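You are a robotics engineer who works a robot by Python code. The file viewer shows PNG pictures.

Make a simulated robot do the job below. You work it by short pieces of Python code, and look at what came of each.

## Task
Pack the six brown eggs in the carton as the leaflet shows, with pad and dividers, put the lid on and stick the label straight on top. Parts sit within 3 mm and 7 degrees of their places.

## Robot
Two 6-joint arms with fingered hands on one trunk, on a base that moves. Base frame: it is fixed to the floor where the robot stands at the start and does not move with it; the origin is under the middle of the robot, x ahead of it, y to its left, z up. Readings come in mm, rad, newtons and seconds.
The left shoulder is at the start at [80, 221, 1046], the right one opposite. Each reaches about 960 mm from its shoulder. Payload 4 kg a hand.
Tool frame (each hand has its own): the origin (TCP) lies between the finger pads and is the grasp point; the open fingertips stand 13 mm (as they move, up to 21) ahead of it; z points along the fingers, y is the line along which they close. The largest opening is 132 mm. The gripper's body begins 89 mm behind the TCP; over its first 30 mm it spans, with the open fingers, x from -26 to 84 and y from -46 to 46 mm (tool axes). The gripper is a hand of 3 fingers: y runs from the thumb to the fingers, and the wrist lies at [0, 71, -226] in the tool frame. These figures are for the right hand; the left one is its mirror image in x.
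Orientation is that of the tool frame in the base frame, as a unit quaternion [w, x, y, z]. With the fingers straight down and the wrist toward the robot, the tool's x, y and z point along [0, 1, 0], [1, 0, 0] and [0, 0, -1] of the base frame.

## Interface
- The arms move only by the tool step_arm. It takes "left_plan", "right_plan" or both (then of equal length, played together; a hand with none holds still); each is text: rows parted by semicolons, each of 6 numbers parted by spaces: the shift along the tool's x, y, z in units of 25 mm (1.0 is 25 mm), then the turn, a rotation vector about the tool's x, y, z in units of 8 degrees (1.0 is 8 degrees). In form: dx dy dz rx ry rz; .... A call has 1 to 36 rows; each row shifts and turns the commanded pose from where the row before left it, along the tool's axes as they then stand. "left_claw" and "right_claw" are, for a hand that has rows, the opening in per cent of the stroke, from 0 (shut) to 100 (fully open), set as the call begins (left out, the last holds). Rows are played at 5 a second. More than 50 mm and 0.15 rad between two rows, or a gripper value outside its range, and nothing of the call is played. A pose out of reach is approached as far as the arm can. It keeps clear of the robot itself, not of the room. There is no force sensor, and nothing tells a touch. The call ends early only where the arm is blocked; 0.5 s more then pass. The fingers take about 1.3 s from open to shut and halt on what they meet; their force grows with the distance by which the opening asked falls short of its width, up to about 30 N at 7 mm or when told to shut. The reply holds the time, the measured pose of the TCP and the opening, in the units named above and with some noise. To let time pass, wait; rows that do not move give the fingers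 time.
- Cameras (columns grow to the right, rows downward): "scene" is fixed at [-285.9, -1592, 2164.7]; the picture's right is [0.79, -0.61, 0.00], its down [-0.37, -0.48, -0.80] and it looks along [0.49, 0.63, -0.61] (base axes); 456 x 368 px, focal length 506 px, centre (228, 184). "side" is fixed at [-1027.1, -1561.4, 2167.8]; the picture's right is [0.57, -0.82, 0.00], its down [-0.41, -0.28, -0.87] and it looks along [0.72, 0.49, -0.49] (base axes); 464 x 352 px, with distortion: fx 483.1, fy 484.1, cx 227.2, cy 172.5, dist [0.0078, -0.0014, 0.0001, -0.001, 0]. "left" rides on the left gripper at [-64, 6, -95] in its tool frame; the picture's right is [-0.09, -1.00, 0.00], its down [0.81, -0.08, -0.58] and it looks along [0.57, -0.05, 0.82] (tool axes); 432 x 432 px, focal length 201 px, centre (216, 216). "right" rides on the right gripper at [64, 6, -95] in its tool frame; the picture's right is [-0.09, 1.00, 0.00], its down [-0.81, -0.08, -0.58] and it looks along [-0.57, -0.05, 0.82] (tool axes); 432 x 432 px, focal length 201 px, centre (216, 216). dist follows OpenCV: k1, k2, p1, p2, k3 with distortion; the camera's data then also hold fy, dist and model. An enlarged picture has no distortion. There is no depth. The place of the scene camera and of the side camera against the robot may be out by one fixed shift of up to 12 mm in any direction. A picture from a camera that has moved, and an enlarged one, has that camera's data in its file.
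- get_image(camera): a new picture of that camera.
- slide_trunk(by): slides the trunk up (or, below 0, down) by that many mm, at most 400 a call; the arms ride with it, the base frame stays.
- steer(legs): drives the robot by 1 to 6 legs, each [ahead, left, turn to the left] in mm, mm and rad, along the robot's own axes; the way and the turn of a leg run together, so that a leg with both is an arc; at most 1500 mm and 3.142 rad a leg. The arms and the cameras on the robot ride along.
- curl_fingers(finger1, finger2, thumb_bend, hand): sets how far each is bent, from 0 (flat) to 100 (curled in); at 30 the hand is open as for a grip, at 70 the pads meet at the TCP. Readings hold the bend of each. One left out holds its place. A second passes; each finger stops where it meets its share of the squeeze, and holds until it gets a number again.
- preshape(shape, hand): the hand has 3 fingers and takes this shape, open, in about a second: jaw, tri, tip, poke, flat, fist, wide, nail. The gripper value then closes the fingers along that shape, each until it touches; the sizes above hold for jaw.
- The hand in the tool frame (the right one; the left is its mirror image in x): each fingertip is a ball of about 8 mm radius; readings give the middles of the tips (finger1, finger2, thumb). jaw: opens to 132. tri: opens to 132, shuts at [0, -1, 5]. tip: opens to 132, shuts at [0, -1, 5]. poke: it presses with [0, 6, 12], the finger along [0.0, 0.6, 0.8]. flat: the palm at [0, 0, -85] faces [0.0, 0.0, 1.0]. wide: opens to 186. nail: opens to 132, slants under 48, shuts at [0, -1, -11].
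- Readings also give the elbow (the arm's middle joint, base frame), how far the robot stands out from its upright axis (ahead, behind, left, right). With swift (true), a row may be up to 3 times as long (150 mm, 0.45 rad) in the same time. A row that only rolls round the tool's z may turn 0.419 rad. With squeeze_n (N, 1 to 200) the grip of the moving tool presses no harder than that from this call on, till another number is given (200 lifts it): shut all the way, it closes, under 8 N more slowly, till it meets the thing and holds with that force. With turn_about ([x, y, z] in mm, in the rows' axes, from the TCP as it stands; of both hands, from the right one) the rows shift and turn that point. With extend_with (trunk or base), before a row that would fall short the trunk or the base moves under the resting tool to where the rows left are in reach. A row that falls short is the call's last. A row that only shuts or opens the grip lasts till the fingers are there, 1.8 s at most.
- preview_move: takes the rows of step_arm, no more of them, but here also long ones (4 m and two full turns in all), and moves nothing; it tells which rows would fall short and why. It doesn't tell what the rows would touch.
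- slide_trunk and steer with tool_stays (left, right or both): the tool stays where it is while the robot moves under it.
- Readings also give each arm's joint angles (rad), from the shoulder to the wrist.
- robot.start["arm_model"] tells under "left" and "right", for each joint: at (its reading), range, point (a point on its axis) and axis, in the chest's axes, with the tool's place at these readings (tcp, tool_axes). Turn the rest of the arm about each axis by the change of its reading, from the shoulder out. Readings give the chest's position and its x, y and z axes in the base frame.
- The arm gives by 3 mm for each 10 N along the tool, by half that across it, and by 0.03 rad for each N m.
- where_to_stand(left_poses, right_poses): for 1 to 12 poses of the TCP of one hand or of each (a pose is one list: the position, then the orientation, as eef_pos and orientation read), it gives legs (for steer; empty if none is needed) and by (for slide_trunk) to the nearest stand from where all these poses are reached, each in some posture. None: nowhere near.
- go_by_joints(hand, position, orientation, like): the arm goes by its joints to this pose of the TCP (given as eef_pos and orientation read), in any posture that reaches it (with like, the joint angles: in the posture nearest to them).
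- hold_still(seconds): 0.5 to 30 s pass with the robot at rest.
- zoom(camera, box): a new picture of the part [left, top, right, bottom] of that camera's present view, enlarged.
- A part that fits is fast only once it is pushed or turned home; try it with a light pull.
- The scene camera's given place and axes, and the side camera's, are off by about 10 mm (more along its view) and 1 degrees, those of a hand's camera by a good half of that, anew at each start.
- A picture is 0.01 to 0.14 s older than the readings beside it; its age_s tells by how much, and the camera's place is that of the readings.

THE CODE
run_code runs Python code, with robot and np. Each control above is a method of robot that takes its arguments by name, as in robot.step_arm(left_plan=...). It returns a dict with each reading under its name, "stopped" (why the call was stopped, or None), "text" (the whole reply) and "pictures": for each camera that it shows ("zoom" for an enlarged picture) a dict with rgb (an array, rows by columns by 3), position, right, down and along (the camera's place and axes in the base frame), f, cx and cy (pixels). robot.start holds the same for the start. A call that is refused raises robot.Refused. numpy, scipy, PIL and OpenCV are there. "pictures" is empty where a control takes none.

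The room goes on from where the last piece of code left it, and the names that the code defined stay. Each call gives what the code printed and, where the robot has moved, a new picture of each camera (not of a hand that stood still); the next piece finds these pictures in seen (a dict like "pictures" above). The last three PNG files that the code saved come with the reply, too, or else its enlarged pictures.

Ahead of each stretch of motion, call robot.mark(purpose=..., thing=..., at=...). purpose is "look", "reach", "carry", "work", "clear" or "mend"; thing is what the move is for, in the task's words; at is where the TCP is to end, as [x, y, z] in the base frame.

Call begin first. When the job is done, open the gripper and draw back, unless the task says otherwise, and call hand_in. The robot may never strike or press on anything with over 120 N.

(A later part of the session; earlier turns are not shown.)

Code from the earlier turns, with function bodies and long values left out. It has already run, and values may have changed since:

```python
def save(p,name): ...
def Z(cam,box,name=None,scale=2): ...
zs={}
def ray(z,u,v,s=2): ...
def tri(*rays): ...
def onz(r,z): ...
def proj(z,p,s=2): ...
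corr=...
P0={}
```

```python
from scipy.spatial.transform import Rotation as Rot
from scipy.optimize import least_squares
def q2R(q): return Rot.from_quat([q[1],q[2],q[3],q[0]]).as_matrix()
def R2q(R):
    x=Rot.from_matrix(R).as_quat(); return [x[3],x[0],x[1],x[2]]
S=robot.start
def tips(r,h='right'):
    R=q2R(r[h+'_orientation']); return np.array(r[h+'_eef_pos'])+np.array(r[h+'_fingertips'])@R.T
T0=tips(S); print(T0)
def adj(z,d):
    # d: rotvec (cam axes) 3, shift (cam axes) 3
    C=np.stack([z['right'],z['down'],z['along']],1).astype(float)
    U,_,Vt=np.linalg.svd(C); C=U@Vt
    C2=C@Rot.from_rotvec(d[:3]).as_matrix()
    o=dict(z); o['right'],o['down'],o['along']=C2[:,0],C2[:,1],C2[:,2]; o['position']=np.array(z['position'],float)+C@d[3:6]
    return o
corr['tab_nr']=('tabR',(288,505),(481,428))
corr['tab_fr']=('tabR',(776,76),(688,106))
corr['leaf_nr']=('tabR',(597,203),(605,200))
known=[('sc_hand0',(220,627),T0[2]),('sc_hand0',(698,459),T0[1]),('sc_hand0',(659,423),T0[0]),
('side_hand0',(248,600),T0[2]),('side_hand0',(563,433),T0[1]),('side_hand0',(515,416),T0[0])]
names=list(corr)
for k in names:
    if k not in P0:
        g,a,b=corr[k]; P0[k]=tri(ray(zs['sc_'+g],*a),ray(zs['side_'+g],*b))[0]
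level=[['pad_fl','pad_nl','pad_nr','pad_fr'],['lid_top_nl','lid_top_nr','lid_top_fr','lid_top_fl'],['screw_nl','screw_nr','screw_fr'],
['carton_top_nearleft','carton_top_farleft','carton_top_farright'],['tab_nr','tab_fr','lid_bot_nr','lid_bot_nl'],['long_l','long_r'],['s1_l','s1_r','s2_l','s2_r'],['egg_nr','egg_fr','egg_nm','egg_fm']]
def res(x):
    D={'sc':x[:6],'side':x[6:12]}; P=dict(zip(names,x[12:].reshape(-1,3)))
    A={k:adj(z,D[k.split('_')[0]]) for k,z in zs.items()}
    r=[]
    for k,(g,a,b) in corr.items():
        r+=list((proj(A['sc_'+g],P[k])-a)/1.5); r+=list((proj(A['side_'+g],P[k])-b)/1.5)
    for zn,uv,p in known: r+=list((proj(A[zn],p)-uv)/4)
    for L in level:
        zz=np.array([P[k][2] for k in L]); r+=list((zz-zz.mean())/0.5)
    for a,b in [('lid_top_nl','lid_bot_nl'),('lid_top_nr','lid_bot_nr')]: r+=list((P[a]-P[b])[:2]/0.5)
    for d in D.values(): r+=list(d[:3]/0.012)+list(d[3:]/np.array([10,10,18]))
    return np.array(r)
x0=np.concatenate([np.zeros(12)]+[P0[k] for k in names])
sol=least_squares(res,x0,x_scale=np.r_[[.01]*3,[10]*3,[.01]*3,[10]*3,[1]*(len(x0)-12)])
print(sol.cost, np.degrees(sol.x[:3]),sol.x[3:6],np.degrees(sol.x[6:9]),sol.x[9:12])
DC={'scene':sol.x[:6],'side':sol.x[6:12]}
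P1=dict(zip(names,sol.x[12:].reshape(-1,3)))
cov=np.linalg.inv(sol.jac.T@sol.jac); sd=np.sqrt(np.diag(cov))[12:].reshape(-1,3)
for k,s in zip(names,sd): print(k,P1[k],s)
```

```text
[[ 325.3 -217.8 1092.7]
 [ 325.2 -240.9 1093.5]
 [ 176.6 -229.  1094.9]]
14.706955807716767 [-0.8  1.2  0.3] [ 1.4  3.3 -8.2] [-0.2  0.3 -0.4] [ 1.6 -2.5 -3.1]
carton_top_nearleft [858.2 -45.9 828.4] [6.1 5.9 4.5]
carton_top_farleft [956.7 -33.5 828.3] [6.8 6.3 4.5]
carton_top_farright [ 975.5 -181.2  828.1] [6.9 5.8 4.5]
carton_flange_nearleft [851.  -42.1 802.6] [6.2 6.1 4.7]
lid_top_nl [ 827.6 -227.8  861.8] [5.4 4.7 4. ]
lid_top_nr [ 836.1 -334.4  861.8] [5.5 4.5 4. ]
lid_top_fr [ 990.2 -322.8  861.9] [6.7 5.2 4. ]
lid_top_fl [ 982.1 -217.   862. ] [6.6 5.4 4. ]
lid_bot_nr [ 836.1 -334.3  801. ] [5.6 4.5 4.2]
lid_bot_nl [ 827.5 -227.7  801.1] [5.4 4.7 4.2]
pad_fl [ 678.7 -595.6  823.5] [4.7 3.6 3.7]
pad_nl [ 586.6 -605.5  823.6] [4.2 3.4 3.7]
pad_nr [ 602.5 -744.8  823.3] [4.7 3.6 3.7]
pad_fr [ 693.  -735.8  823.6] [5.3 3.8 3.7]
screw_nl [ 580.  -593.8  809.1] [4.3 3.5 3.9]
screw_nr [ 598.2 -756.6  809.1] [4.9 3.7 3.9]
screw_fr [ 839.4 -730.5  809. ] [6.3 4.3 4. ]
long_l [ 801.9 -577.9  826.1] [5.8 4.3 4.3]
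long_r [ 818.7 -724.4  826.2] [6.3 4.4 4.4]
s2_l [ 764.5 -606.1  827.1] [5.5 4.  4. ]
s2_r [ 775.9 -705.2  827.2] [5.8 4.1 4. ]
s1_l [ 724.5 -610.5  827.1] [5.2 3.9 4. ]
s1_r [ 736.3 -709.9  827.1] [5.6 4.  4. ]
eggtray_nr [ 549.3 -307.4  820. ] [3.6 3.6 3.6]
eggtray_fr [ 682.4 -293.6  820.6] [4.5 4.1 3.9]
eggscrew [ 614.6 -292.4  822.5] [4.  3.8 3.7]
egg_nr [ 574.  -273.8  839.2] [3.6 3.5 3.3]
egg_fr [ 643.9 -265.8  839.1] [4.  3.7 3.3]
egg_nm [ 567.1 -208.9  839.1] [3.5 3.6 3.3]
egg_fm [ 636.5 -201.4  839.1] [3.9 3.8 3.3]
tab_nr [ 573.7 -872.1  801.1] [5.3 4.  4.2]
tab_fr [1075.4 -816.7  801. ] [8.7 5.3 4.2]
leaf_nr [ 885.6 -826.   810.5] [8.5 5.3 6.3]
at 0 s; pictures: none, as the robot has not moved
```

```python
A={k:adj(z,DC['scene' if k.startswith('sc') else 'side']) for k,z in zs.items()}
def T2(a,ua,b,ub): 
    p,e=tri(ray(A[a],*ua),ray(A[b],*ub)); return p,round(e,1)
print('label NR',T2('sc_label',(296,409),'side_hand0',(543,304)))
print('label FL',T2('sc_label',(432,286),'side_hand0',(595,210)))
print('bar R',T2('sc_label',(380,425),'side_hand0',(604,313)))
zl=T2('sc_label',(296,409),'side_hand0',(543,304))[0][2]
L={n:onz(ray(A['sc_label'],*uv),zl) for n,uv in dict(nl=(240,332),nr=(296,409),fr=(488,361),fl=(432,286)).items()}
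print(L, np.linalg.norm(L['nl']-L['nr']),np.linalg.norm(L['fr']-L['nr']))
for n,uv in dict(bot_nr=(415,585),bot_fr=(669,519)).items(): print(n,onz(ray(A['sc_label'],*uv),801))
for n,uv in dict(top_nr=(400,432),top_fr=(662,368),top_fl=(548,222),top_nl=(296,282)).items(): print(n,onz(ray(A['sc_label'],*uv),zl-2))
# pad holes
for uv in [(268,315),(369,383),(472,453),(177,382),(278,452),(381,524)]: print(onz(ray(A['sc_kit'],*uv),823.5))
print('hole dia',np.linalg.norm(onz(ray(A['sc_kit'],346,524),823.5)-onz(ray(A['sc_kit'],416,524),823.5)))
d=np.linalg.norm(P1['egg_nr']-A['sc_eggs']['position']); print('egg dia',124/2/A['sc_eggs']['f']*d, 133/2/A['sc_eggs']['f']*d)
sc=adj(robot.start['pictures']['scene'],DC['scene'])
for n,uv in dict(nl=(30,108),fl=(107,80)).items(): print('table',n,onz(ray(sc,*uv,s=1),801))
for n,uv in dict(leaf_bl=(257,198)).items(): print(n,onz(ray(sc,*uv,s=1),803))
sd_=adj(robot.start['pictures']['side'],DC['side'])
for n,a,b in [('leaf_tl',(285,133),(257,137)),('leaf_tr',(374,177),(333,156)),('pump top',(135,101),(125,134))]: print(n,tri(ray(sc,*a,s=1),ray(sd_,*b,s=1)))
zs['sc_div']=Z("scene",[265,217,317,259],'a.png')
zs['side_div']=Z("side",[262,198,300,227],'b.png')
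zs['sc_lab2']=Z("scene",[146,126,178,152],'c.png')
```

```text
label NR (array([662.4,  94.9, 890.7]), np.float64(0.3))
label FL (array([760.7, 152.9, 878.2]), np.float64(0.2))
bar R (array([694.4,  88.6, 873.6]), np.float64(0.3))
{'nl': array([674.4, 154.1, 890.7]), 'nr': array([662.6,  95.5, 890.7]), 'fr': array([738.1,  78.4, 890.7]), 'fl': array([750.6, 136.2, 890.7])} 59.809485060796675 77.44528966756076
bot_nr [699.5  81.3 801. ]
bot_fr [803.2  57.4 801. ]
top_nr [686.5  60.7 888.7]
top_fr [789.4  36.  888.7]
top_fl [814.4 150.1 888.7]
top_nl [712.1 174.  888.7]
[ 659.  -619.6  823.5]
[ 664.6 -667.7  823.5]
[ 669.9 -715.7  823.5]
[ 611.  -624.8  823.5]
[ 616.5 -672.9  823.5]
[ 621.8 -720.7  823.5]
hole dia 24.32546411273503
egg dia 42.224817844157776 45.289522365104716
table nl [389.9 922.3 801. ]
table fl [873.9 965.2 801. ]
leaf_bl [ 846.4 -403.8  803. ]
leaf_tl (array([ 999.7, -384.6, 1059.2]), np.float64(1.8301574557313565))
leaf_tr (array([1063.1, -792.7, 1044. ]), np.float64(1.5581729318319257))
pump top (array([ 694.1,  297.3, 1011.1]), np.float64(0.6291667738387766))
at 0 s; pictures: a.png, b.png, c.png
```

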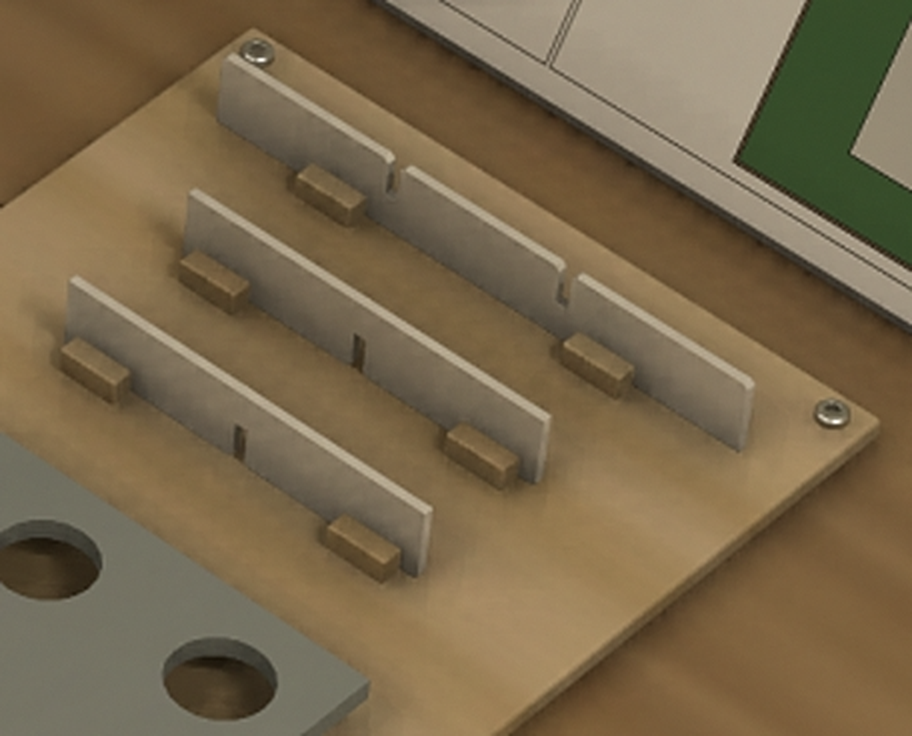

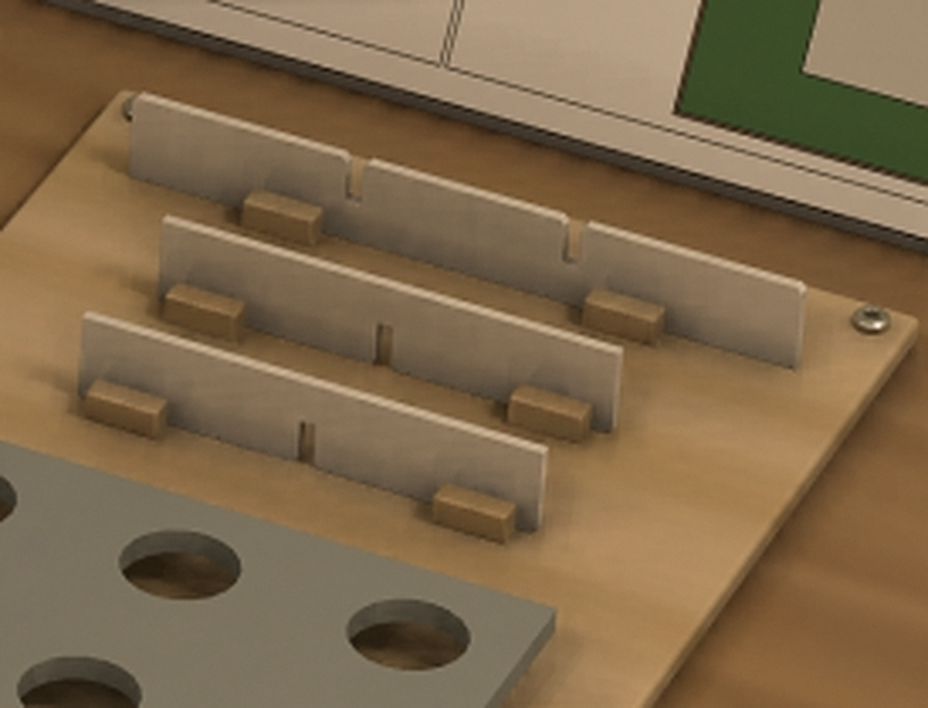

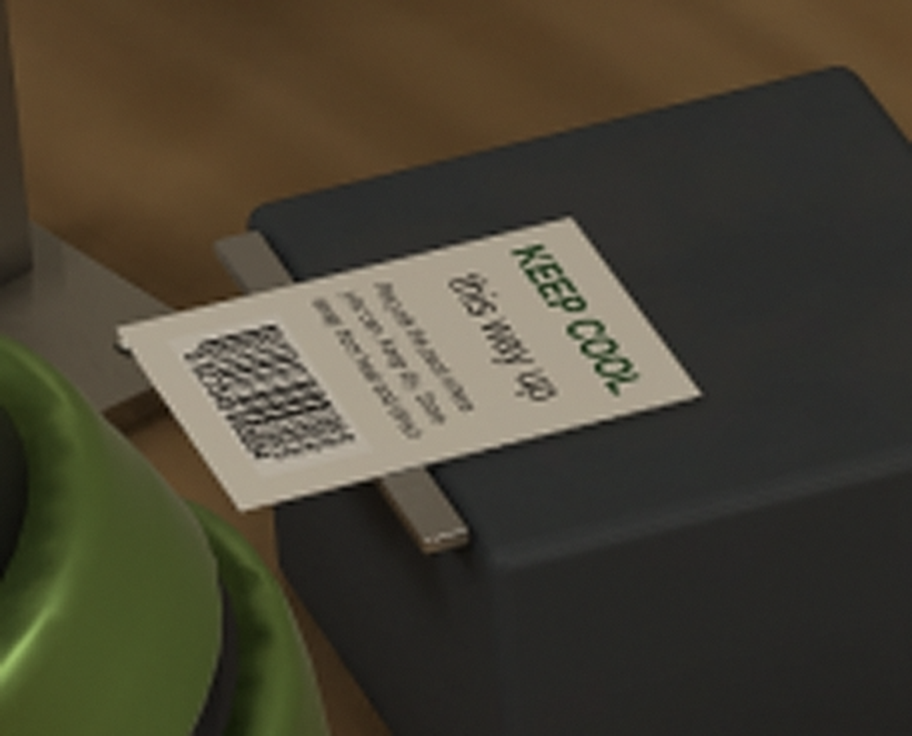

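```python
AM=robot.start['arm_model']
def rot(a,t): return Rot.from_rotvec(np.array(a,float)/np.linalg.norm(a)*t).as_matrix()
def fk(q,h='right',full=False):
    m=AM[h]; R=np.eye(3); t=np.zeros(3); pts=[]; axs=[]
    for i in range(7):
        p=np.array(m['point'][i]); a=np.array(m['axis'][i])
        pts.append(R@p+t); axs.append(R@a)
        if i==2: continue
        Ri=rot(a,q[i]-m['at'][i]); t=t+R@(p-Ri@p); R=R@Ri
    TA=np.array(m['tool_axes']).T
    U,_,Vt=np.linalg.svd(TA); TA=U@Vt
    p=R@np.array(m['tcp'])+t; Rt=R@TA
    return (p,Rt,np.array(pts),np.array(axs)) if full else (p,Rt)
print(fk(AM['right']['at']),fk(AM['left']['at'],'left'), q2R(S['left_orientation']))
IDX=[0,1,3,4,5,6]
def ik(p,R,q0,h='right',it=60):
    q=np.array(q0,float)
    for _ in range(it):
        pc,Rc,pts,axs=fk(q,h,True)
        e=np.r_[(p-pc)/300,Rot.from_matrix(R@Rc.T).as_rotvec()]
        if np.linalg.norm(e)<1e-5: break
        J=np.array([np.r_[np.cross(axs[i],pc-pts[i])/300,axs[i]] for i in IDX]).T
        dq=J.T@np.linalg.solve(J@J.T+1e-4*np.eye(6),e)
        dq*=min(1,0.4/np.abs(dq).max())
        q[IDX]+=dq
        q[3]=max(q[3],0.15)
    return q,np.linalg.norm(e)
def wrap(a): return (a+np.pi)%(2*np.pi)-np.pi
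def Rz(d): return rot([0,0,1],np.radians(d))
def Rx(d): return rot([1,0,0],np.radians(d))
def Ry(d): return rot([0,1,0],np.radians(d))
RD=np.array([[0,1,0],[1,0,0],[0,0,-1.]])
def down(al): return Rz(al)@RD
def tochest(st,p,R):
    Rc=Rz(st[2]); return Rc.T@(np.array(p,float)-np.array([st[0],st[1],st[3]])),Rc.T@R
def sols(st,p,R,h='right'):
    pc,Rc=tochest(st,p,R); rg=np.array(AM[h]['range'])
    w=pc+Rc@np.array([0,71,-226.]); s=np.array(AM[h]['point'][1]); az=np.arctan2(w[1]-s[1],w[0]-s[0])
    out=[]
    for j5,j6,j7 in [(0,-1,2),(1.5,1,0),(0,-1,-2),(0,-1,0)]:
        q,e=ik(pc,Rc,[(-az if h=='right' else az),0.3,0,1.3,j5,j6,j7],h)
        if e<1e-3: break
    if e>1e-3: return []
    q=wrap(q); q2=q.copy(); q2[4]=wrap(q[4]+np.pi); q2[5]=-q[5]; q2[6]=wrap(q[6]+np.pi)
    for qq in sorted([q,q2],key=lambda a:a[5]):
        mg=min(np.min(qq[IDX]-rg[IDX,0]),np.min(rg[IDX,1]-qq[IDX]))
        el=Rz(st[2])@fk(qq,h,True)[2][3]+np.array([st[0],st[1],st[3]])
        out.append((qq,mg,el))
    return out
def show(st,poses,h='right'):
    print('stand',st,'shoulder',Rz(st[2])@np.array(AM[h]['point'][1])+[st[0],st[1],st[3]])
    for n,(p,R) in poses.items():
        s=sols(st,p,R,h)
        print('%-12s'%n,' | '.join('%s m%4.0f'%(np.round(np.degrees(q[IDX])).astype(int),np.degrees(m)) for q,m,e in s), s[0][2].round() if s else 'none')
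poses={
'pad':((640,-670,830),down(186.5+17)@Ry(25)),
'padb':((640,-670,830),down(186.5-17)@Ry(-25)),
'pad@c':((917,-113,820),down(187+17)@Ry(25)),
'padb@c':((917,-113,820),down(187-17)@Ry(-25)),
'long':((810,-651,826),down(186.5)),
'long@c':((917,-113,826),down(187)),
'long@c up':((917,-113,900),down(187)),
'short':((730,-660,826),down(186.5)),
'short@c277':((917,-113,826),down(277)),
'short@c97':((917,-113,826),down(97)),
'egg n 232':((560,-144,850),down(232)),
'egg n 142':((560,-144,850),down(142)),
'egg r 232':((574,-274,850),down(232)),
'egg r 142':((574,-274,850),down(142)),
'egg c 232':((935,-60,845),down(232)),
'egg c 142':((935,-60,845),down(142)),
'lid 94':((909,-275,850),down(94)),
'lid 274':((909,-275,850),down(274)),
}
show((170,-220,25,1346),poses)
```

```text
(array([ 247.5, -229.2,   52.4]), array([[ 0.,  1.,  0.],
       [ 1.,  0.,  0.],
       [ 0.,  0., -1.]])) (array([ 280.2,  428.3, -543.5]), array([[-0.1,  0.9,  0.3],
       [ 0.9, -0.1,  0.3],
       [ 0.3,  0.3, -0.9]])) [[-0.1  0.9  0.3]
 [ 0.9 -0.1  0.3]
 [ 0.3  0.3 -0.9]]
stand (170, -220, 25, 1346) shoulder [ 334.2 -387.2 1346.3]
pad          [ 73 -11 118  32 -73  99] m  29 | [  73  -11  118 -148   73  -81] m  16 [ 310. -360.  971.]
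padb         [ 84   7  98  44 -91 147] m  23 | [  84    7   98 -136   91  -33] m  23 [ 378. -460.  979.]
pad@c        [ -10   34   57  -32  -56 -169] m   3 | [-10  34  57 148  56  11] m  16 [ 532. -250. 1056.]
padb@c       [   4   24   73   -4  -51 -138] m  34 | [  4  24  73 176  51  42] m -12 [ 510. -319. 1020.]
long         [ 59  17  88  26 -74 139] m  33 | [  59   17   88 -154   74  -41] m  10 [ 457. -469. 1000.]
long@c       [  -2   32   64  -15  -59 -156] m  16 | [ -2  32  64 165  59  24] m  -1 [ 541. -280. 1050.]
long@c up    [  -2   34   74  -14  -70 -159] m  13 | [ -2  34  74 166  70  21] m  -2 [ 548. -277. 1056.]
short        [ 66   8 100  29 -80 135] m  35 | [  66    8  100 -151   80  -45] m  13 [ 405. -448.  981.]
short@c277   [  6  43  45  40 -81  98] m  34 | [   6   43   45 -140   81  -82] m  24 [ 604. -294. 1100.]
short@c97     none
egg n 232    [-21 -16 129   4 -73 174] m  -2 | [ -21  -16  129 -176   73   -6] m -12 [ 287. -436.  976.]
egg n 142    [ -34   -5  119  -44 -113 -101] m   2 | [-34  -5 119 136 113  79] m   2 [ 338. -382.  969.]
egg r 232    [  9 -26 136  23 -77 146] m  11 | [   9  -26  136 -157   77  -34] m   7 [ 210. -423.  992.]
egg r 142    [ -15  -19  132  -40 -100 -113] m  15 | [-15 -19 132 140 100  67] m  15 [ 267. -445.  980.]
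egg c 232    [ -1  41  52  20 -58 149] m  23 | [  -1   41   52 -160   58  -31] m   4 [ 583. -266. 1090.]
egg c 142    [ -9  54  27 -40 -72 -98] m  25 | [ -9  54  27 140  72  82] m  24 [ 604. -204. 1158.]
lid 94       [   7   37   61  -40 -105  -84] m  10 | [  7  37  61 140 105  96] m  10 [ 576. -309. 1068.]
lid 274      [ 21  33  67  40 -98  96] m  17 | [  21   33   67 -140   98  -84] m  17 [ 571. -370. 1054.]
at 0 s; pictures: none, as the robot has not moved
```

```python
def stand_for(sx,sy,hd,z):
    c=np.array([sx,sy,0])-Rz(hd)@np.array([78,-221,0.]); return (round(c[0]),round(c[1]),hd,z)
poses={
'pad diag':((640,-670,830),down(250)),
'pad mid':((640,-670,830),down(203)@Ry(25)),
'pad diag@c':((917,-113,820),down(250)),
'pad mid@c':((917,-113,820),down(204)@Ry(25)),
'long':((810,-651,823),down(186.5)),
'long +8':((810,-651,823),down(186.5)@Ry(8)),
'long -8':((810,-651,823),down(186.5)@Ry(-8)),
'long@c':((917,-113,823),down(187)),
'long@c +8':((917,-113,823),down(187)@Ry(8)),
'long@c -8':((917,-113,823),down(187)@Ry(-8)),
'long@c up':((917,-113,900),down(187)),
'short':((770,-680,823),down(186.5)),
'short@c277':((940,-90,823),down(277)),
'egg n 232':((560,-144,850),down(232)),
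'egg n up':((560,-144,920),down(232)),
'egg c 232':((935,-60,845),down(232)),
'lid 274':((909,-275,850),down(274)),
}
for a in [(400,-100,24,1300),(420,-60,24,1280)]:
    show(stand_for(*a),poses)
```

```text
stand (239, 70, 24, 1300) shoulder [ 400.3 -100.  1300.3]
pad diag     [  95   57   27   26 -115   43] m   0 | [  95   57   27 -154  115 -137] m   0 [ 508. -418. 1129.]
pad mid      [ 99  24  82  43 -89  79] m   8 | [  99   24   82 -137   89 -101] m   8 [ 450. -283.  974.]
pad diag@c   [ 33  20  90  40 -99 111] m  16 | [  33   20   90 -140   99  -69] m  16 [ 563. -126.  962.]
pad mid@c    [ 18   7 105  -7 -66 153] m  19 | [ 18   7 105 173  66 -27] m  -9 [484. -91. 933.]
long         [ 83  50  39  37 -74 109] m  24 | [  83   50   39 -143   74  -71] m  21 [ 563. -367. 1089.]
long +8      [ 82  43  53  34 -73 109] m  25 | [  82   43   53 -146   73  -71] m  18 [ 552. -337. 1050.]
long -8       none
long@c       [ 27  13 101   6 -75 171] m   1 | [  27   13  101 -174   75   -9] m -10 [ 520. -106.  943.]
long@c +8    [ 23  12 102  -2 -73 171] m   1 | [ 23  12 102 178  73  -9] m -14 [515. -97. 941.]
long@c -8    [ 31  13 100  15 -76 170] m   2 | [  31   13  100 -165   76  -10] m  -1 [ 524. -114.  945.]
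long@c up    [ 27  17 109   6 -87 172] m  -0 | [  27   17  109 -174   87   -8] m -10 [ 549. -107.  954.]
short        [ 87  52  35  38 -75 104] m  20 | [  87   52   35 -142   75  -76] m  20 [ 546. -385. 1101.]
short@c277   [  30   29   78   42 -111   91] m   4 | [  30   29   78 -138  111  -89] m   4 [ 612. -123.  989.]
egg n 232    [  65  -33  148   43 -111  105] m  -1 | [  65  -33  148 -137  111  -75] m  -1 [270.  13. 965.]
egg n up     [  65  -25  157   49 -122  118] m -10 | [  65  -25  157 -131  122  -62] m -10 [305. -17. 945.]
egg c 232    [ 26  20  95  31 -89 133] m  26 | [  26   20   95 -149   89  -47] m  15 [ 565. -105.  961.]
lid 274      [  50   32   76   42 -123   79] m  -8 | [  50   32   76 -138  123 -101] m  -8 [ 610. -200. 1004.]
stand (259, 110, 24, 1280) shoulder [ 420.3  -60.  1280.3]
pad diag      none
pad mid      [102  31  75  44 -90  76] m   5 | [ 102   31   75 -136   90 -104] m   5 [ 467. -278.  977.]
pad diag@c   [  38   19   95   41 -105  110] m  10 | [  38   19   95 -139  105  -70] m  10 [576. -99. 939.]
pad mid@c    [ 23   5 111  -3 -70 147] m  25 | [ 23   5 111 177  70 -33] m -13 [489. -59. 910.]
long         [ 86  60  24  39 -71 103] m  21 | [  86   60   24 -141   71  -77] m  21 [ 582. -363. 1125.]
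long +8      [ 85  48  46  35 -73 105] m  22 | [  85   48   46 -145   73  -75] m  19 [ 569. -327. 1060.]
long -8       none
long@c       [ 32  11 107  10 -79 166] m   6 | [  32   11  107 -170   79  -14] m  -6 [531. -76. 920.]
long@c +8    [ 28  10 108   1 -78 166] m   6 | [  28   10  108 -179   78  -14] m -15 [525. -67. 918.]
long@c -8    [ 36  13 105  18 -81 167] m   5 | [  36   13  105 -162   81  -13] m   2 [537. -85. 923.]
long@c up    [ 32  17 113  10 -91 168] m   4 | [  32   17  113 -170   91  -12] m  -6 [565. -81. 933.]
short         none
short@c277   [  35   27   84   43 -117   90] m  -2 | [  35   27   84 -137  117  -90] m  -2 [621. -98. 964.]
egg n 232    [  80  -28  149   48 -124   99] m  -9 | [  80  -28  149 -132  124  -81] m  -9 [340.  58. 932.]
egg n up     [  80  -19  158   60 -135  118] m -20 | [  80  -19  158 -120  135  -62] m -20 [373.   9. 913.]
egg c 232    [ 31  19 100  33 -95 131] m  20 | [  31   19  100 -147   95  -49] m  17 [576. -78. 938.]
lid 274      [  54   33   78   42 -128   78] m -13 | [  54   33   78 -138  128 -102] m -13 [ 626. -179.  988.]
at 0 s; pictures: none, as the robot has not moved
```

```python
m_=AM['right']; W0=np.array(m_['point'][5]); TA=fk(m_['at'])[1]; WT=TA.T@(W0-np.array(m_['tcp'])); print(WT)
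poses={
'pad':((640,-670,826),down(70)),'pad up':((640,-670,890),down(70)),
'pad@c':((917,-113,815),down(70)),'pad@c up':((917,-113,880),down(70)),
'long':((810,-651,823),down(6.5)),'long up':((810,-651,855),down(6.5)),
'long@c':((917,-113,823),down(187)),'long@c up':((917,-113,880),down(187)),
's1':((730,-660,823),down(6.5)),'s1 up':((730,-660,855),down(6.5)),
's@c':((940,-90,823),down(97)),'s@c up':((890,-140,880),down(97)),
}
import time
def minm(st,poses):
    ms=[]
    for n,(p,R) in poses.items():
        s=sols(st,p,R)
        if not s: return -99,n
        ms.append((np.degrees(s[0][1]),n))
    return min(ms)
t=time.time(); out=[]
for sx in (400,440,480):
  for sy in (-340,-290,-240):
    for z in (1400,1440,1480,1520):
        st=stand_for(sx,sy,24,z); out.append((minm(st,poses),sx,sy,z))
out.sort(reverse=True); print(time.time()-t)
for o in out[:8]: print(o)
o=out[0]; show(stand_for(o[1],o[2],24,o[3]),poses)
```

```text
[   0.    70.8 -225.5]
7.307837963104248
((np.float64(4.096343605530137), 'pad@c up'), 480, -290, 1520)
((np.float64(1.992033382516789), 'pad@c up'), 440, -290, 1480)
((np.float64(0.03264828119312995), 's1 up'), 400, -290, 1440)
((np.float64(-1.6788651843233855), 'pad@c up'), 480, -240, 1480)
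((np.float64(-2.2995641411815306), 'pad@c up'), 480, -340, 1480)
((np.float64(-2.6245185377064493), 'pad@c up'), 480, -290, 1480)
((np.float64(-3.761693599674652), 'pad@c up'), 440, -240, 1440)
((np.float64(-4.455303721181466), 'pad@c up'), 440, -290, 1440)
stand (319, -120, 24, 1520) shoulder [ 480.3 -290.  1520.3]
pad          [  84   -1   81  -36  -58 -116] m  23 | [ 84  -1  81 144  58  64] m  20 [ 497. -318. 1145.]
pad up       [  84   -3   94  -33  -67 -123] m  23 | [ 84  -3  94 147  67  57] m  17 [ 491. -307. 1144.]
pad@c        [ -4  31  34 -26 -96 -38] m  19 | [ -4  31  34 154  96 142] m  10 [ 682. -184. 1220.]
pad@c up     [  -4   24   57  -28 -111  -45] m   4 | [ -4  24  57 152 111 135] m   4 [ 647. -202. 1194.]
long         [ 66  34  30 -29 -93 -42] m  22 | [ 66  34  30 151  93 138] m  13 [ 662. -450. 1231.]
long up      [  66   29   45  -29 -102  -47] m  13 | [ 66  29  45 151 102 133] m  13 [ 642. -432. 1211.]
long@c       [  -1    6   73  -17  -42 -153] m  19 | [ -1   6  73 163  42  27] m   1 [ 548. -259. 1151.]
long@c up    [  -1    4   85  -14  -51 -157] m  15 | [ -1   4  85 166  51  23] m  -2 [ 537. -264. 1149.]
s1           [ 73  20  53 -32 -98 -53] m  17 | [ 73  20  53 148  98 127] m  16 [ 590. -414. 1182.]
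s1 up        [  73   18   62  -33 -103  -56] m  12 | [ 73  18  62 147 103 124] m  12 [ 582. -404. 1176.]
s@c          [ -7  31  35 -36 -86 -57] m  29 | [ -7  31  35 144  86 123] m  20 [ 675. -173. 1220.]
s@c up       [  -5   12   74  -37 -101  -71] m  14 | [ -5  12  74 143 101 109] m  14 [ 584. -233. 1162.]
at 0 s; pictures: none, as the robot has not moved
```

```python
ps=[];al=[]
for i in range(8):
    r=robot.get_image(camera='right'); p=r['pictures']['right']; ps.append(p['position']); al.append(p['along'])
print(r.keys(), r['text'])
np.set_printoptions(precision=4); print(np.array(ps)); print(np.array(al)); np.set_printoptions(precision=1)
print({k:v for k,v in p.items() if k!='rgb'})
zs0={}
zs0['thumb']=Z('right',[30,185,150,305],'a.png')
zs0['fing']=Z('right',[300,150,420,270],'b.png')
for k in zs0: print(k,proj(zs0[k],T0))
```

```text
dict_keys(['stopped', 'text', 'taken', 'pictures']) taken
[[ 258.9 -167.4 1191.7]
 [ 258.9 -167.4 1191.7]
 [ 258.9 -167.4 1191.7]
 [ 258.9 -167.4 1191.7]
 [ 258.9 -167.4 1191.7]
 [ 258.9 -167.4 1191.7]
 [ 258.9 -167.4 1191.7]
 [ 258.9 -167.4 1191.7]]
[[-0.0541 -0.574  -0.8171]
 [-0.0541 -0.574  -0.8171]
 [-0.0541 -0.574  -0.8171]
 [-0.0541 -0.574  -0.8171]
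 [-0.0541 -0.574  -0.8171]
 [-0.0541 -0.574  -0.8171]
 [-0.0541 -0.574  -0.8171]
 [-0.0541 -0.574  -0.8171]]
{'position': array([ 258.9, -167.4, 1191.7]), 'right': array([ 1. , -0.1,  0. ]), 'down': array([-0.1, -0.8,  0.6]), 'along': array([-0.1, -0.6, -0.8]), 'f': 201.1, 'cx': 216.0, 'cy': 216.0, 'age_s': 0.075}
thumb [[2304.3  -65.5]
 [2227.4  200. ]
 [ 411.6  231. ]]
fing [[  360.3   186.5]
 [  283.4   452. ]
 [-1532.4   483. ]]
at 0 s; pictures: a.png, b.png
```

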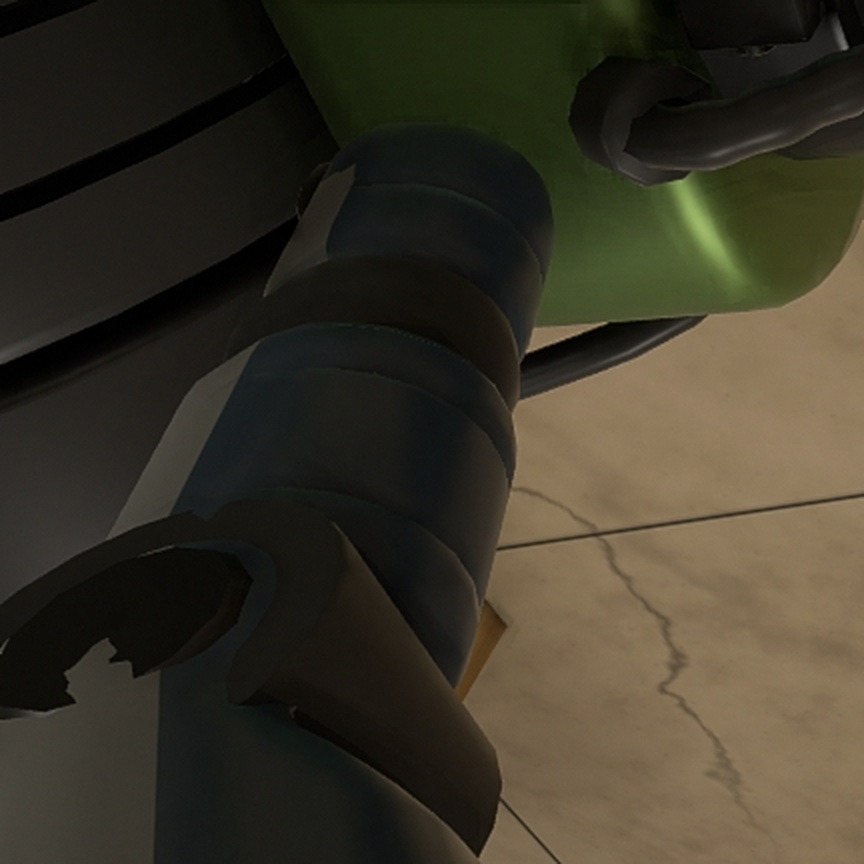

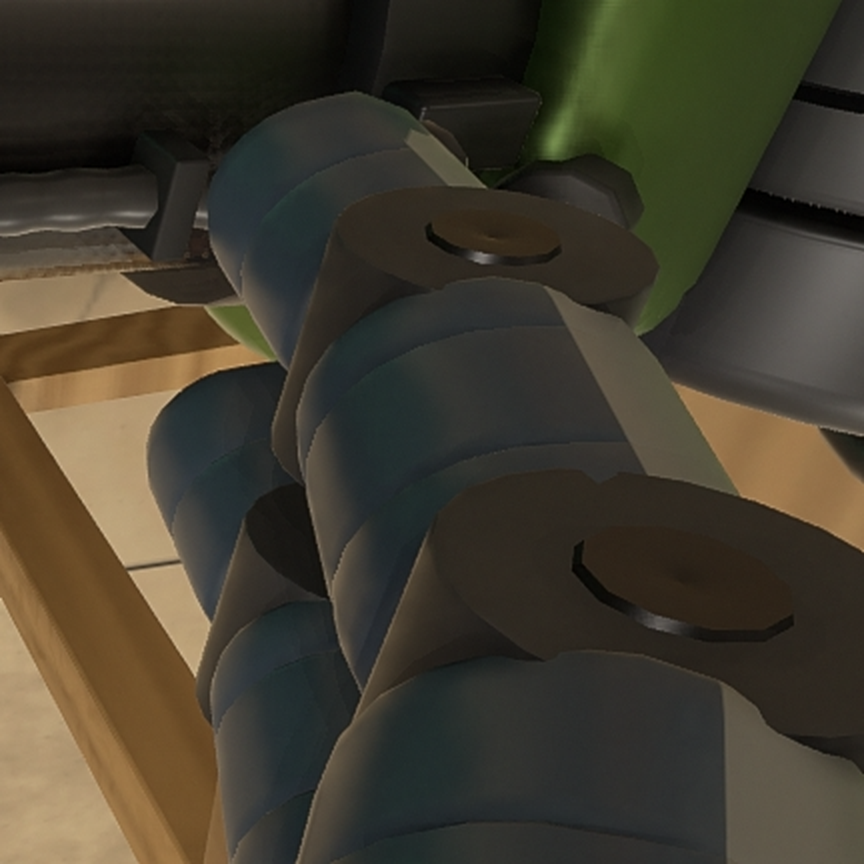

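```python
def horiz(hd,pitch):
    z=Rz(hd)@np.array([np.cos(np.radians(pitch)),0,-np.sin(np.radians(pitch))]); y=Rz(hd)@np.array([np.sin(np.radians(pitch)),0,np.cos(np.radians(pitch))])
    return np.stack([np.cross(y,z),y,z],1)
pA={
'pad':((640,-670,835),down(256)),'pad up':((640,-670,930),down(256)),'pad t':((640,-670,835),down(256)@Ry(12)),
'pad mid':((780,-400,910),down(256)@Ry(12)),
'pad@c':((917,-113,822),down(257)),'pad@c up':((917,-113,890),down(257)),'pad@c up t':((917,-113,890),down(257)@Ry(12)),}
pB={
'long':((810,-651,826),down(6.5)),'long up':((810,-651,860),down(6.5)),
'long mid':((800,-420,900),down(97)),
'long@c':((917,-113,826),down(187)),'long@c up':((917,-113,880),down(187)),
's1':((730,-660,826),down(6.5)),'s1 up':((730,-660,860),down(6.5)),
's@c':((940,-90,826),down(97)),'s@c up':((890,-140,880),down(97)),
'egg nl':((560,-144,855),down(142)),'egg nr':((574,-274,855),down(142)),'egg nr up':((574,-274,910),down(142)),'egg fl':((630,-137,910),down(142)),
'egg c':((935,-60,848),down(142)),'egg c2':((900,-165,910),down(142)),
'lid':((909,-275,855),down(94.5)),'lid up':((909,-275,940),down(94.5)),'lid@c':((917,-113,940),down(187)),
'label':((675,125,890),horiz(-12,8)),'label pre':((620,137,898),horiz(-12,8)),'label@lid':((912,-78,897),horiz(-83,25)),
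}
show(stand_for(460,-295,21,1446),pA)
show(stand_for(460,-295,21,1500),pB)
print(Ry(12)@[0,0,1], (down(256)@Ry(12))[:,2])
```

```text
stand (308, -117, 21, 1446) shoulder [ 460.2 -295.2 1446.3]
pad          [  91   14   77   25 -123   42] m  -8 | [  91   14   77 -155  123 -138] m  -8 [ 505. -417. 1092.]
pad up       [  91   15   92   32 -137   52] m -22 | [  91   15   92 -148  137 -128] m -22 [ 507. -421. 1094.]
pad t        [  96   10   81   31 -120   34] m  -5 | [  96   10   81 -149  120 -146] m  -5 [ 488. -396. 1084.]
pad mid      [  53  -11  117   43 -105   79] m  10 | [  53  -11  117 -137  105 -101] m  10 [ 431. -276. 1071.]
pad@c        [  7  12  78  37 -73 112] m  42 | [   7   12   78 -143   73  -68] m  21 [ 570. -267. 1087.]
pad@c up     [  7  11  90  35 -82 118] m  33 | [   7   11   90 -145   82  -62] m  19 [ 569. -267. 1087.]
pad@c up t   [  4   5  97  30 -73 115] m  42 | [   4    5   97 -150   73  -65] m  14 [ 529. -274. 1076.]
stand (308, -117, 21, 1500) shoulder [ 460.2 -295.2 1500.3]
long         [ 61  34  35 -28 -98 -43] m  17 | [ 61  34  35 152  98 137] m  12 [ 645. -448. 1209.]
long up      [  61   30   48  -29 -106  -47] m   9 | [ 61  30  48 151 106 133] m   9 [ 629. -434. 1193.]
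long mid     [  30   -7  104  -38  -85 -107] m  30 | [ 30  -7 104 142  85  73] m  22 [ 452. -293. 1123.]
long@c       [  -3    8   74  -16  -45 -155] m  17 | [ -3   8  74 164  45  25] m  -0 [ 542. -258. 1134.]
long@c up    [  -3    7   85  -14  -54 -159] m  13 | [ -3   7  85 166  54  21] m  -2 [ 534. -262. 1132.]
s1           [  67   21   57  -32 -102  -53] m  13 | [ 67  21  57 148 102 127] m  13 [ 576. -416. 1163.]
s1 up        [  67   19   66  -33 -108  -57] m   7 | [ 67  19  66 147 108 123] m   7 [ 568. -408. 1157.]
s@c          [ -9  34  35 -36 -88 -59] m  27 | [ -9  34  35 144  88 121] m  20 [ 668. -174. 1210.]
s@c up       [  -7   15   74  -38 -103  -73] m  12 | [ -7  15  74 142 103 107] m  12 [ 580. -231. 1149.]
egg nl       [ -56  -27  112  -36 -102  -67] m  13 | [-56 -27 112 144 102 113] m  13 [ 431. -429. 1149.]
egg nr       [-27 -44 119 -41 -76 -83] m  22 | [-27 -44 119 139  76  97] m  22 [ 305. -470. 1205.]
egg nr up    [-27 -47 130 -40 -82 -88] m  17 | [-27 -47 130 140  82  92] m  17 [ 295. -480. 1216.]
egg fl       [ -40  -23  119  -40 -100  -87] m  15 | [-40 -23 119 140 100  93] m  15 [ 405. -393. 1140.]
egg c        [-13  21  60 -40 -71 -98] m  44 | [-13  21  60 140  71  82] m  24 [ 603. -200. 1165.]
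egg c2       [  -3    6   91  -36  -78 -116] m  37 | [ -3   6  91 144  78  64] m  20 [ 531. -263. 1131.]
lid          [  9  12  74 -40 -92 -82] m  23 | [  9  12  74 140  92  98] m  23 [ 572. -272. 1141.]
lid up       [   9   11   90  -41 -103  -92] m  12 | [  9  11  90 139 103  88] m  12 [ 567. -273. 1140.]
lid@c        [  -3    7   95  -12  -64 -161] m  11 | [ -3   7  95 168  64  19] m  -4 [ 534. -262. 1132.]
label        [-68  20  46 -42 -80 114] m  35 | [-68  20  46 138  80 -66] m  26 [ 463. -130. 1162.]
label pre    [-75  23  44 -40 -84 118] m  31 | [-75  23  44 140  84 -62] m  24 [ 442. -116. 1169.]
label@lid     none
[0.2 0.  1. ] [ 0.2 -0.1 -1. ]
at 0 s; pictures: none, as the robot has not moved
```

```python
pA={
'pad':((640,-670,835),down(76.4)),'pad up':((640,-670,930),down(76.4)),
'pad mid':((790,-390,905),down(76.4)@Ry(-8)),'pad mid2':((880,-200,905),down(76.4)@Ry(-8)),
'pad@c':((917,-113,819),down(77)@Ry(-8)),'pad@c up':((917,-113,880),down(77)@Ry(-8)),
'long':((810,-651,828),down(6.5)),'long up':((810,-651,865),down(6.5)),
'long@c':((917,-113,828),down(187)),'long@c up':((917,-113,880),down(187)),
's1':((730,-660,828),down(6.5)),'s1 up':((730,-660,865),down(6.5)),
's@c':((940,-90,828),down(97)),'s@c2':((935,-65,828),down(97)),'s@c up':((890,-140,880),down(97)),}
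print((down(76.4)@Ry(-8))[:,2])
out=[]
for sx in (460,490,520):
  for sy in (-310,-280):
    for z in (1500,1530,1560):
        st=stand_for(sx,sy,21,z); out.append((minm(st,pA),sx,sy,z))
out.sort(reverse=True)
for o in out[:8]: print(o)
o=out[0]; show(stand_for(o[1],o[2],21,o[3]),pA)
show(stand_for(480,-290,21,1520),pA)
```

```text
[ 0.1 -0.  -1. ]
((np.float64(9.491756535192565), 'pad mid2'), 520, -280, 1560)
((np.float64(6.976257588279676), 'pad mid2'), 490, -280, 1530)
((np.float64(5.415723528151641), 'pad mid2'), 520, -280, 1530)
((np.float64(5.005916259528965), 'pad mid2'), 490, -310, 1530)
((np.float64(4.723669823144208), 'pad mid2'), 460, -280, 1500)
((np.float64(3.226084119461394), 'pad mid2'), 520, -310, 1530)
((np.float64(3.01895963950377), 'pad mid2'), 490, -280, 1500)
((np.float64(2.898602530602871), 'pad mid2'), 460, -310, 1500)
stand (368, -102, 21, 1560) shoulder [ 520.2 -280.2 1560.3]
pad          [  88   -2   77  -32  -46 -127] m  19 | [ 88  -2  77 148  46  53] m  16 [ 532. -306. 1184.]
pad up       [  88   -5   97  -26  -60 -137] m  19 | [ 88  -5  97 154  60  43] m  10 [ 523. -285. 1183.]
pad mid      [ 29 -18 104 -41 -84 -77] m  31 | [ 29 -18 104 139  84 103] m  25 [ 441. -269. 1192.]
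pad mid2     [  -3    0   86  -36 -106  -53] m   9 | [ -3   0  86 144 106 127] m   9 [ 557. -264. 1186.]
pad@c        [-11  19  47 -32 -92 -35] m  23 | [-11  19  47 148  92 145] m  16 [ 653. -196. 1218.]
pad@c up     [ -11   13   66  -33 -104  -42] m  11 | [-11  13  66 147 104 138] m  11 [ 625. -214. 1204.]
long         [ 66  36  19 -31 -84 -40] m  17 | [ 66  36  19 149  84 140] m  15 [ 698. -459. 1281.]
long up      [ 66  27  43 -31 -97 -48] m  18 | [ 66  27  43 149  97 132] m  15 [ 663. -424. 1242.]
long@c       [  -5    1   72  -20  -37 -149] m  23 | [ -5   1  72 160  37  31] m   4 [ 561. -260. 1186.]
long@c up    [  -5   -2   85  -17  -46 -153] m  19 | [ -5  -2  85 163  46  27] m   1 [ 546. -268. 1184.]
s1           [ 74  20  47 -34 -90 -53] m  25 | [ 74  20  47 146  90 127] m  18 [ 620. -412. 1222.]
s1 up        [ 74  17  59 -34 -97 -57] m  18 | [ 74  17  59 146  97 123] m  18 [ 607. -395. 1212.]
s@c          [-11  26  38 -36 -85 -54] m  30 | [-11  26  38 144  85 126] m  20 [ 686. -175. 1239.]
s@c2         [-14  29  33 -35 -84 -51] m  31 | [-14  29  33 145  84 129] m  19 [ 695. -157. 1250.]
s@c up       [ -9   7  74 -37 -98 -67] m  17 | [ -9   7  74 143  98 113] m  17 [ 594. -237. 1193.]
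stand (328, -112, 21, 1520) shoulder [ 480.2 -290.2 1520.3]
pad          [  82   -2   84  -32  -55 -125] m  25 | [ 82  -2  84 148  55  55] m  16 [ 493. -311. 1144.]
pad up       [  82   -4  102  -28  -69 -134] m  25 | [ 82  -4 102 152  69  46] m  12 [ 488. -302. 1144.]
pad mid      [ 26 -13 106 -41 -92 -80] m  23 | [ 26 -13 106 139  92 100] m  23 [ 434. -286. 1146.]
pad mid2     [  -2    6   86  -38 -109  -58] m   6 | [ -2   6  86 142 109 122] m   6 [ 551. -260. 1151.]
pad@c        [-10  23  48 -33 -96 -39] m  19 | [-10  23  48 147  96 141] m  17 [ 636. -197. 1190.]
pad@c up     [ -10   19   65  -34 -107  -46] m   8 | [-10  19  65 146 107 134] m   8 [ 614. -210. 1177.]
long         [ 62  33  33 -29 -95 -43] m  20 | [ 62  33  33 151  95 137] m  13 [ 657. -446. 1226.]
long up      [  62   28   48  -30 -104  -48] m  11 | [ 62  28  48 150 104 132] m  11 [ 638. -429. 1207.]
long@c       [  -4    5   74  -17  -43 -154] m  18 | [ -4   5  74 163  43  26] m   1 [ 547. -260. 1151.]
long@c up    [  -4    4   85  -14  -51 -157] m  15 | [ -4   4  85 166  51  23] m  -2 [ 537. -264. 1149.]
s1           [ 70  20  55 -32 -99 -53] m  16 | [ 70  20  55 148  99 127] m  16 [ 589. -412. 1181.]
s1 up        [  70   18   65  -33 -105  -57] m  10 | [ 70  18  65 147 105 123] m  10 [ 579. -402. 1174.]
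s@c          [-10  30  38 -36 -87 -58] m  28 | [-10  30  38 144  87 122] m  20 [ 671. -176. 1216.]
s@c2         [-13  34  32 -35 -87 -55] m  28 | [-13  34  32 145  87 125] m  19 [ 680. -158. 1229.]
s@c up       [  -8   12   74  -37 -101  -71] m  14 | [ -8  12  74 143 101 109] m  14 [ 584. -233. 1162.]
at 0 s; pictures: none, as the robot has not moved
```

```python
LOG=[]
def rd(r,short=False):
    global LAST
    LAST=r; LOG.append({k:v for k,v in r.items() if k!='pictures'})
    R=q2R(r['right_orientation'])
    print('t',r['time_s'],'stopped',r['stopped'],'p',r['right_eef_pos'],'alpha %.1f'%np.degrees(np.arctan2(R[1,1],R[0,1])),'z',np.round(R[:,2],3).tolist(),'w',r['right_gripper_width'])
    if not short:
        print(' q',np.round(np.degrees(r['right_joint angles'])).tolist(),'tips',r['right_fingertips'],'bend',r['right_bend'],'chest',r['chest position'],'base',r['robot x, y, heading'])
    return r
robot.mark(purpose="reach",thing="pad",at=[640,-670,940])
rd(robot.slide_trunk(by=400))
rd(robot.slide_trunk(by=74))
th=np.radians(21); d=np.array([328,-112,0.]); al=Rz(-10.5)@d*(th/2)/np.sin(th/2)
print(al)
r=rd(robot.steer(legs=[[float(al[0]),float(al[1]),float(th)]]))
print(r['text'])
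```

```text
t 5.4 stopped None p [251.4, -229.7, 1496.8] alpha -0.0 z [-0.001, -0.001, -1.0] w 131.8
 q [2.0, 78.0, 0.0, 131.0, 1.0, 111.0, -1.0] tips [[11.3, 73.8, 5.3], [-11.8, 73.7, 4.5], [0.1, -74.9, 3.3]] bend [30.0, 30.0, 30.0] chest [2.8, 0.5, 1447.0] base [-0.7, 1.6, 0.0]
t 6.9 stopped None p [252.3, -228.6, 1571.8] alpha -0.0 z [-0.001, -0.001, -1.0] w 131.8
 q [2.0, 78.0, 0.0, 131.0, 1.0, 111.0, -1.0] tips [[11.3, 73.8, 5.3], [-11.8, 73.7, 4.5], [0.1, -74.9, 3.3]] bend [30.0, 30.0, 30.0] chest [1.3, -0.2, 1519.5] base [-0.7, 1.6, 0.0]
[ 303.8 -170.9    0. ]
t 9.8 stopped None p [650.9, -235.7, 1570.8] alpha 20.8 z [-0.003, -0.001, -1.0] w 131.8
 q [2.0, 78.0, 0.0, 131.0, 1.0, 111.0, -1.0] tips [[11.3, 73.8, 5.3], [-11.8, 73.7, 4.5], [0.1, -74.9, 3.3]] bend [30.0, 30.0, 30.0] chest [336.8, -111.2, 1519.4] base [330.9, -111.8, 0.363]
time_s: 9.8
left_eef_pos: [443.9, 388.7, 974.6]
left_orientation: [-0.05, 0.55, 0.798, 0.242]
left_gripper_width: 132.0
left_shape: jaw
left_bend: [30.0, 30.0, 30.0]
left_fingertips: [[-12.4, 74.5, 5.1], [11.9, 74.7, 5.0], [-0.6, -74.3, 4.1]]
left_joint angles: [0.578, -0.405, 0.0, 2.192, -0.487, -1.89, -0.585]
left_elbow: [260.9, 35.0, 1161.9]
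right_eef_pos: [650.9, -235.7, 1570.8]
right_orientation: [-0.001, 0.568, 0.823, -0.001]
right_gripper_width: 131.8
right_shape: jaw
right_bend: [30.0, 30.0, 30.0]
right_fingertips: [[11.3, 73.8, 5.3], [-11.8, 73.7, 4.5], [0.1, -74.9, 3.3]]
right_joint angles: [0.035, 1.365, 0.0, 2.29, 0.024, 1.93, -0.019]
right_elbow: [839.2, -165.4, 1479.8]
trunk travel left (down, up): [-773.0, 67.0]
robot x, y, heading: [330.9, -111.8, 0.363]
stands out: [530.0, 290.0, 447.0, 296.0]
chest position: [336.8, -111.2, 1519.4]
chest axes: [[0.9342, 0.3568, -0.0031], [-0.3568, 0.9342, 0.0004], [0.003, 0.0007, 1.0]]
at 10 s; pictures: scene, right, left, side
```

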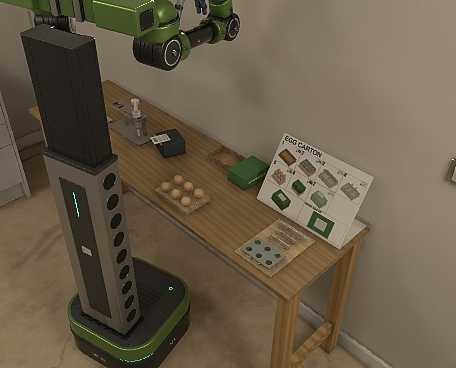

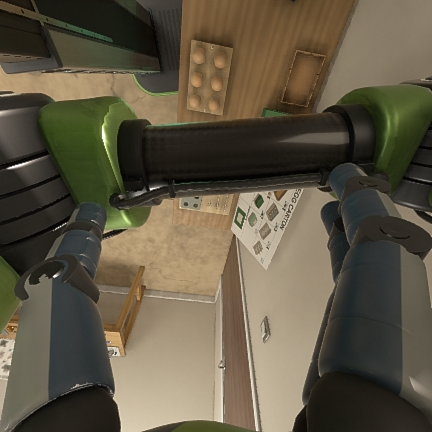

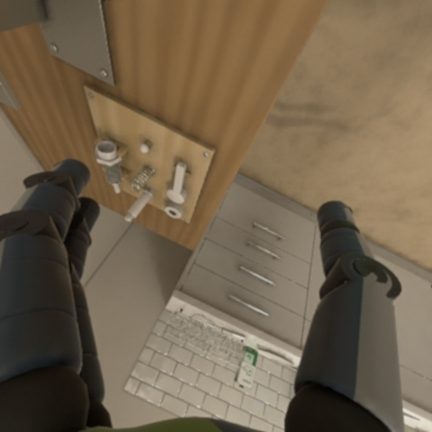

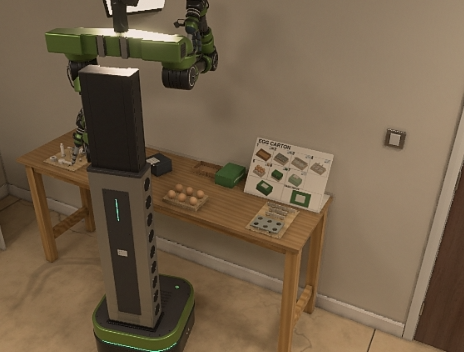

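```python
ST=(335.0,-111.5,20.85,1519.5)
PIC={}
def ZZ(name,cam,box,out=None,scale=2):
    z=Z(cam,box,out,scale); z=dict(z); z['cam']=cam; z['state']=len(LOG)-1; PIC[name]=z; return z
ZZ('h1_carton','right',[262,38,342,118],'a.png')
ZZ('h1_eggs','right',[168,36,252,120],'b.png')
ZZ('h1_kit','right',[168,180,248,260],'c.png')
p=seen['right']; R=q2R(LAST['right_orientation']); print(R.T@(p['position']-LAST['right_eef_pos']))
np.set_printoptions(precision=4); print(R.T@p['along'],R.T@p['right']); np.set_printoptions(precision=1)
```

```text
[ 61.2   6.9 -94. ]
[-0.5735 -0.0525  0.8175] [-0.0896  0.996   0.0011]
at 10 s; pictures: a.png, b.png, c.png
```

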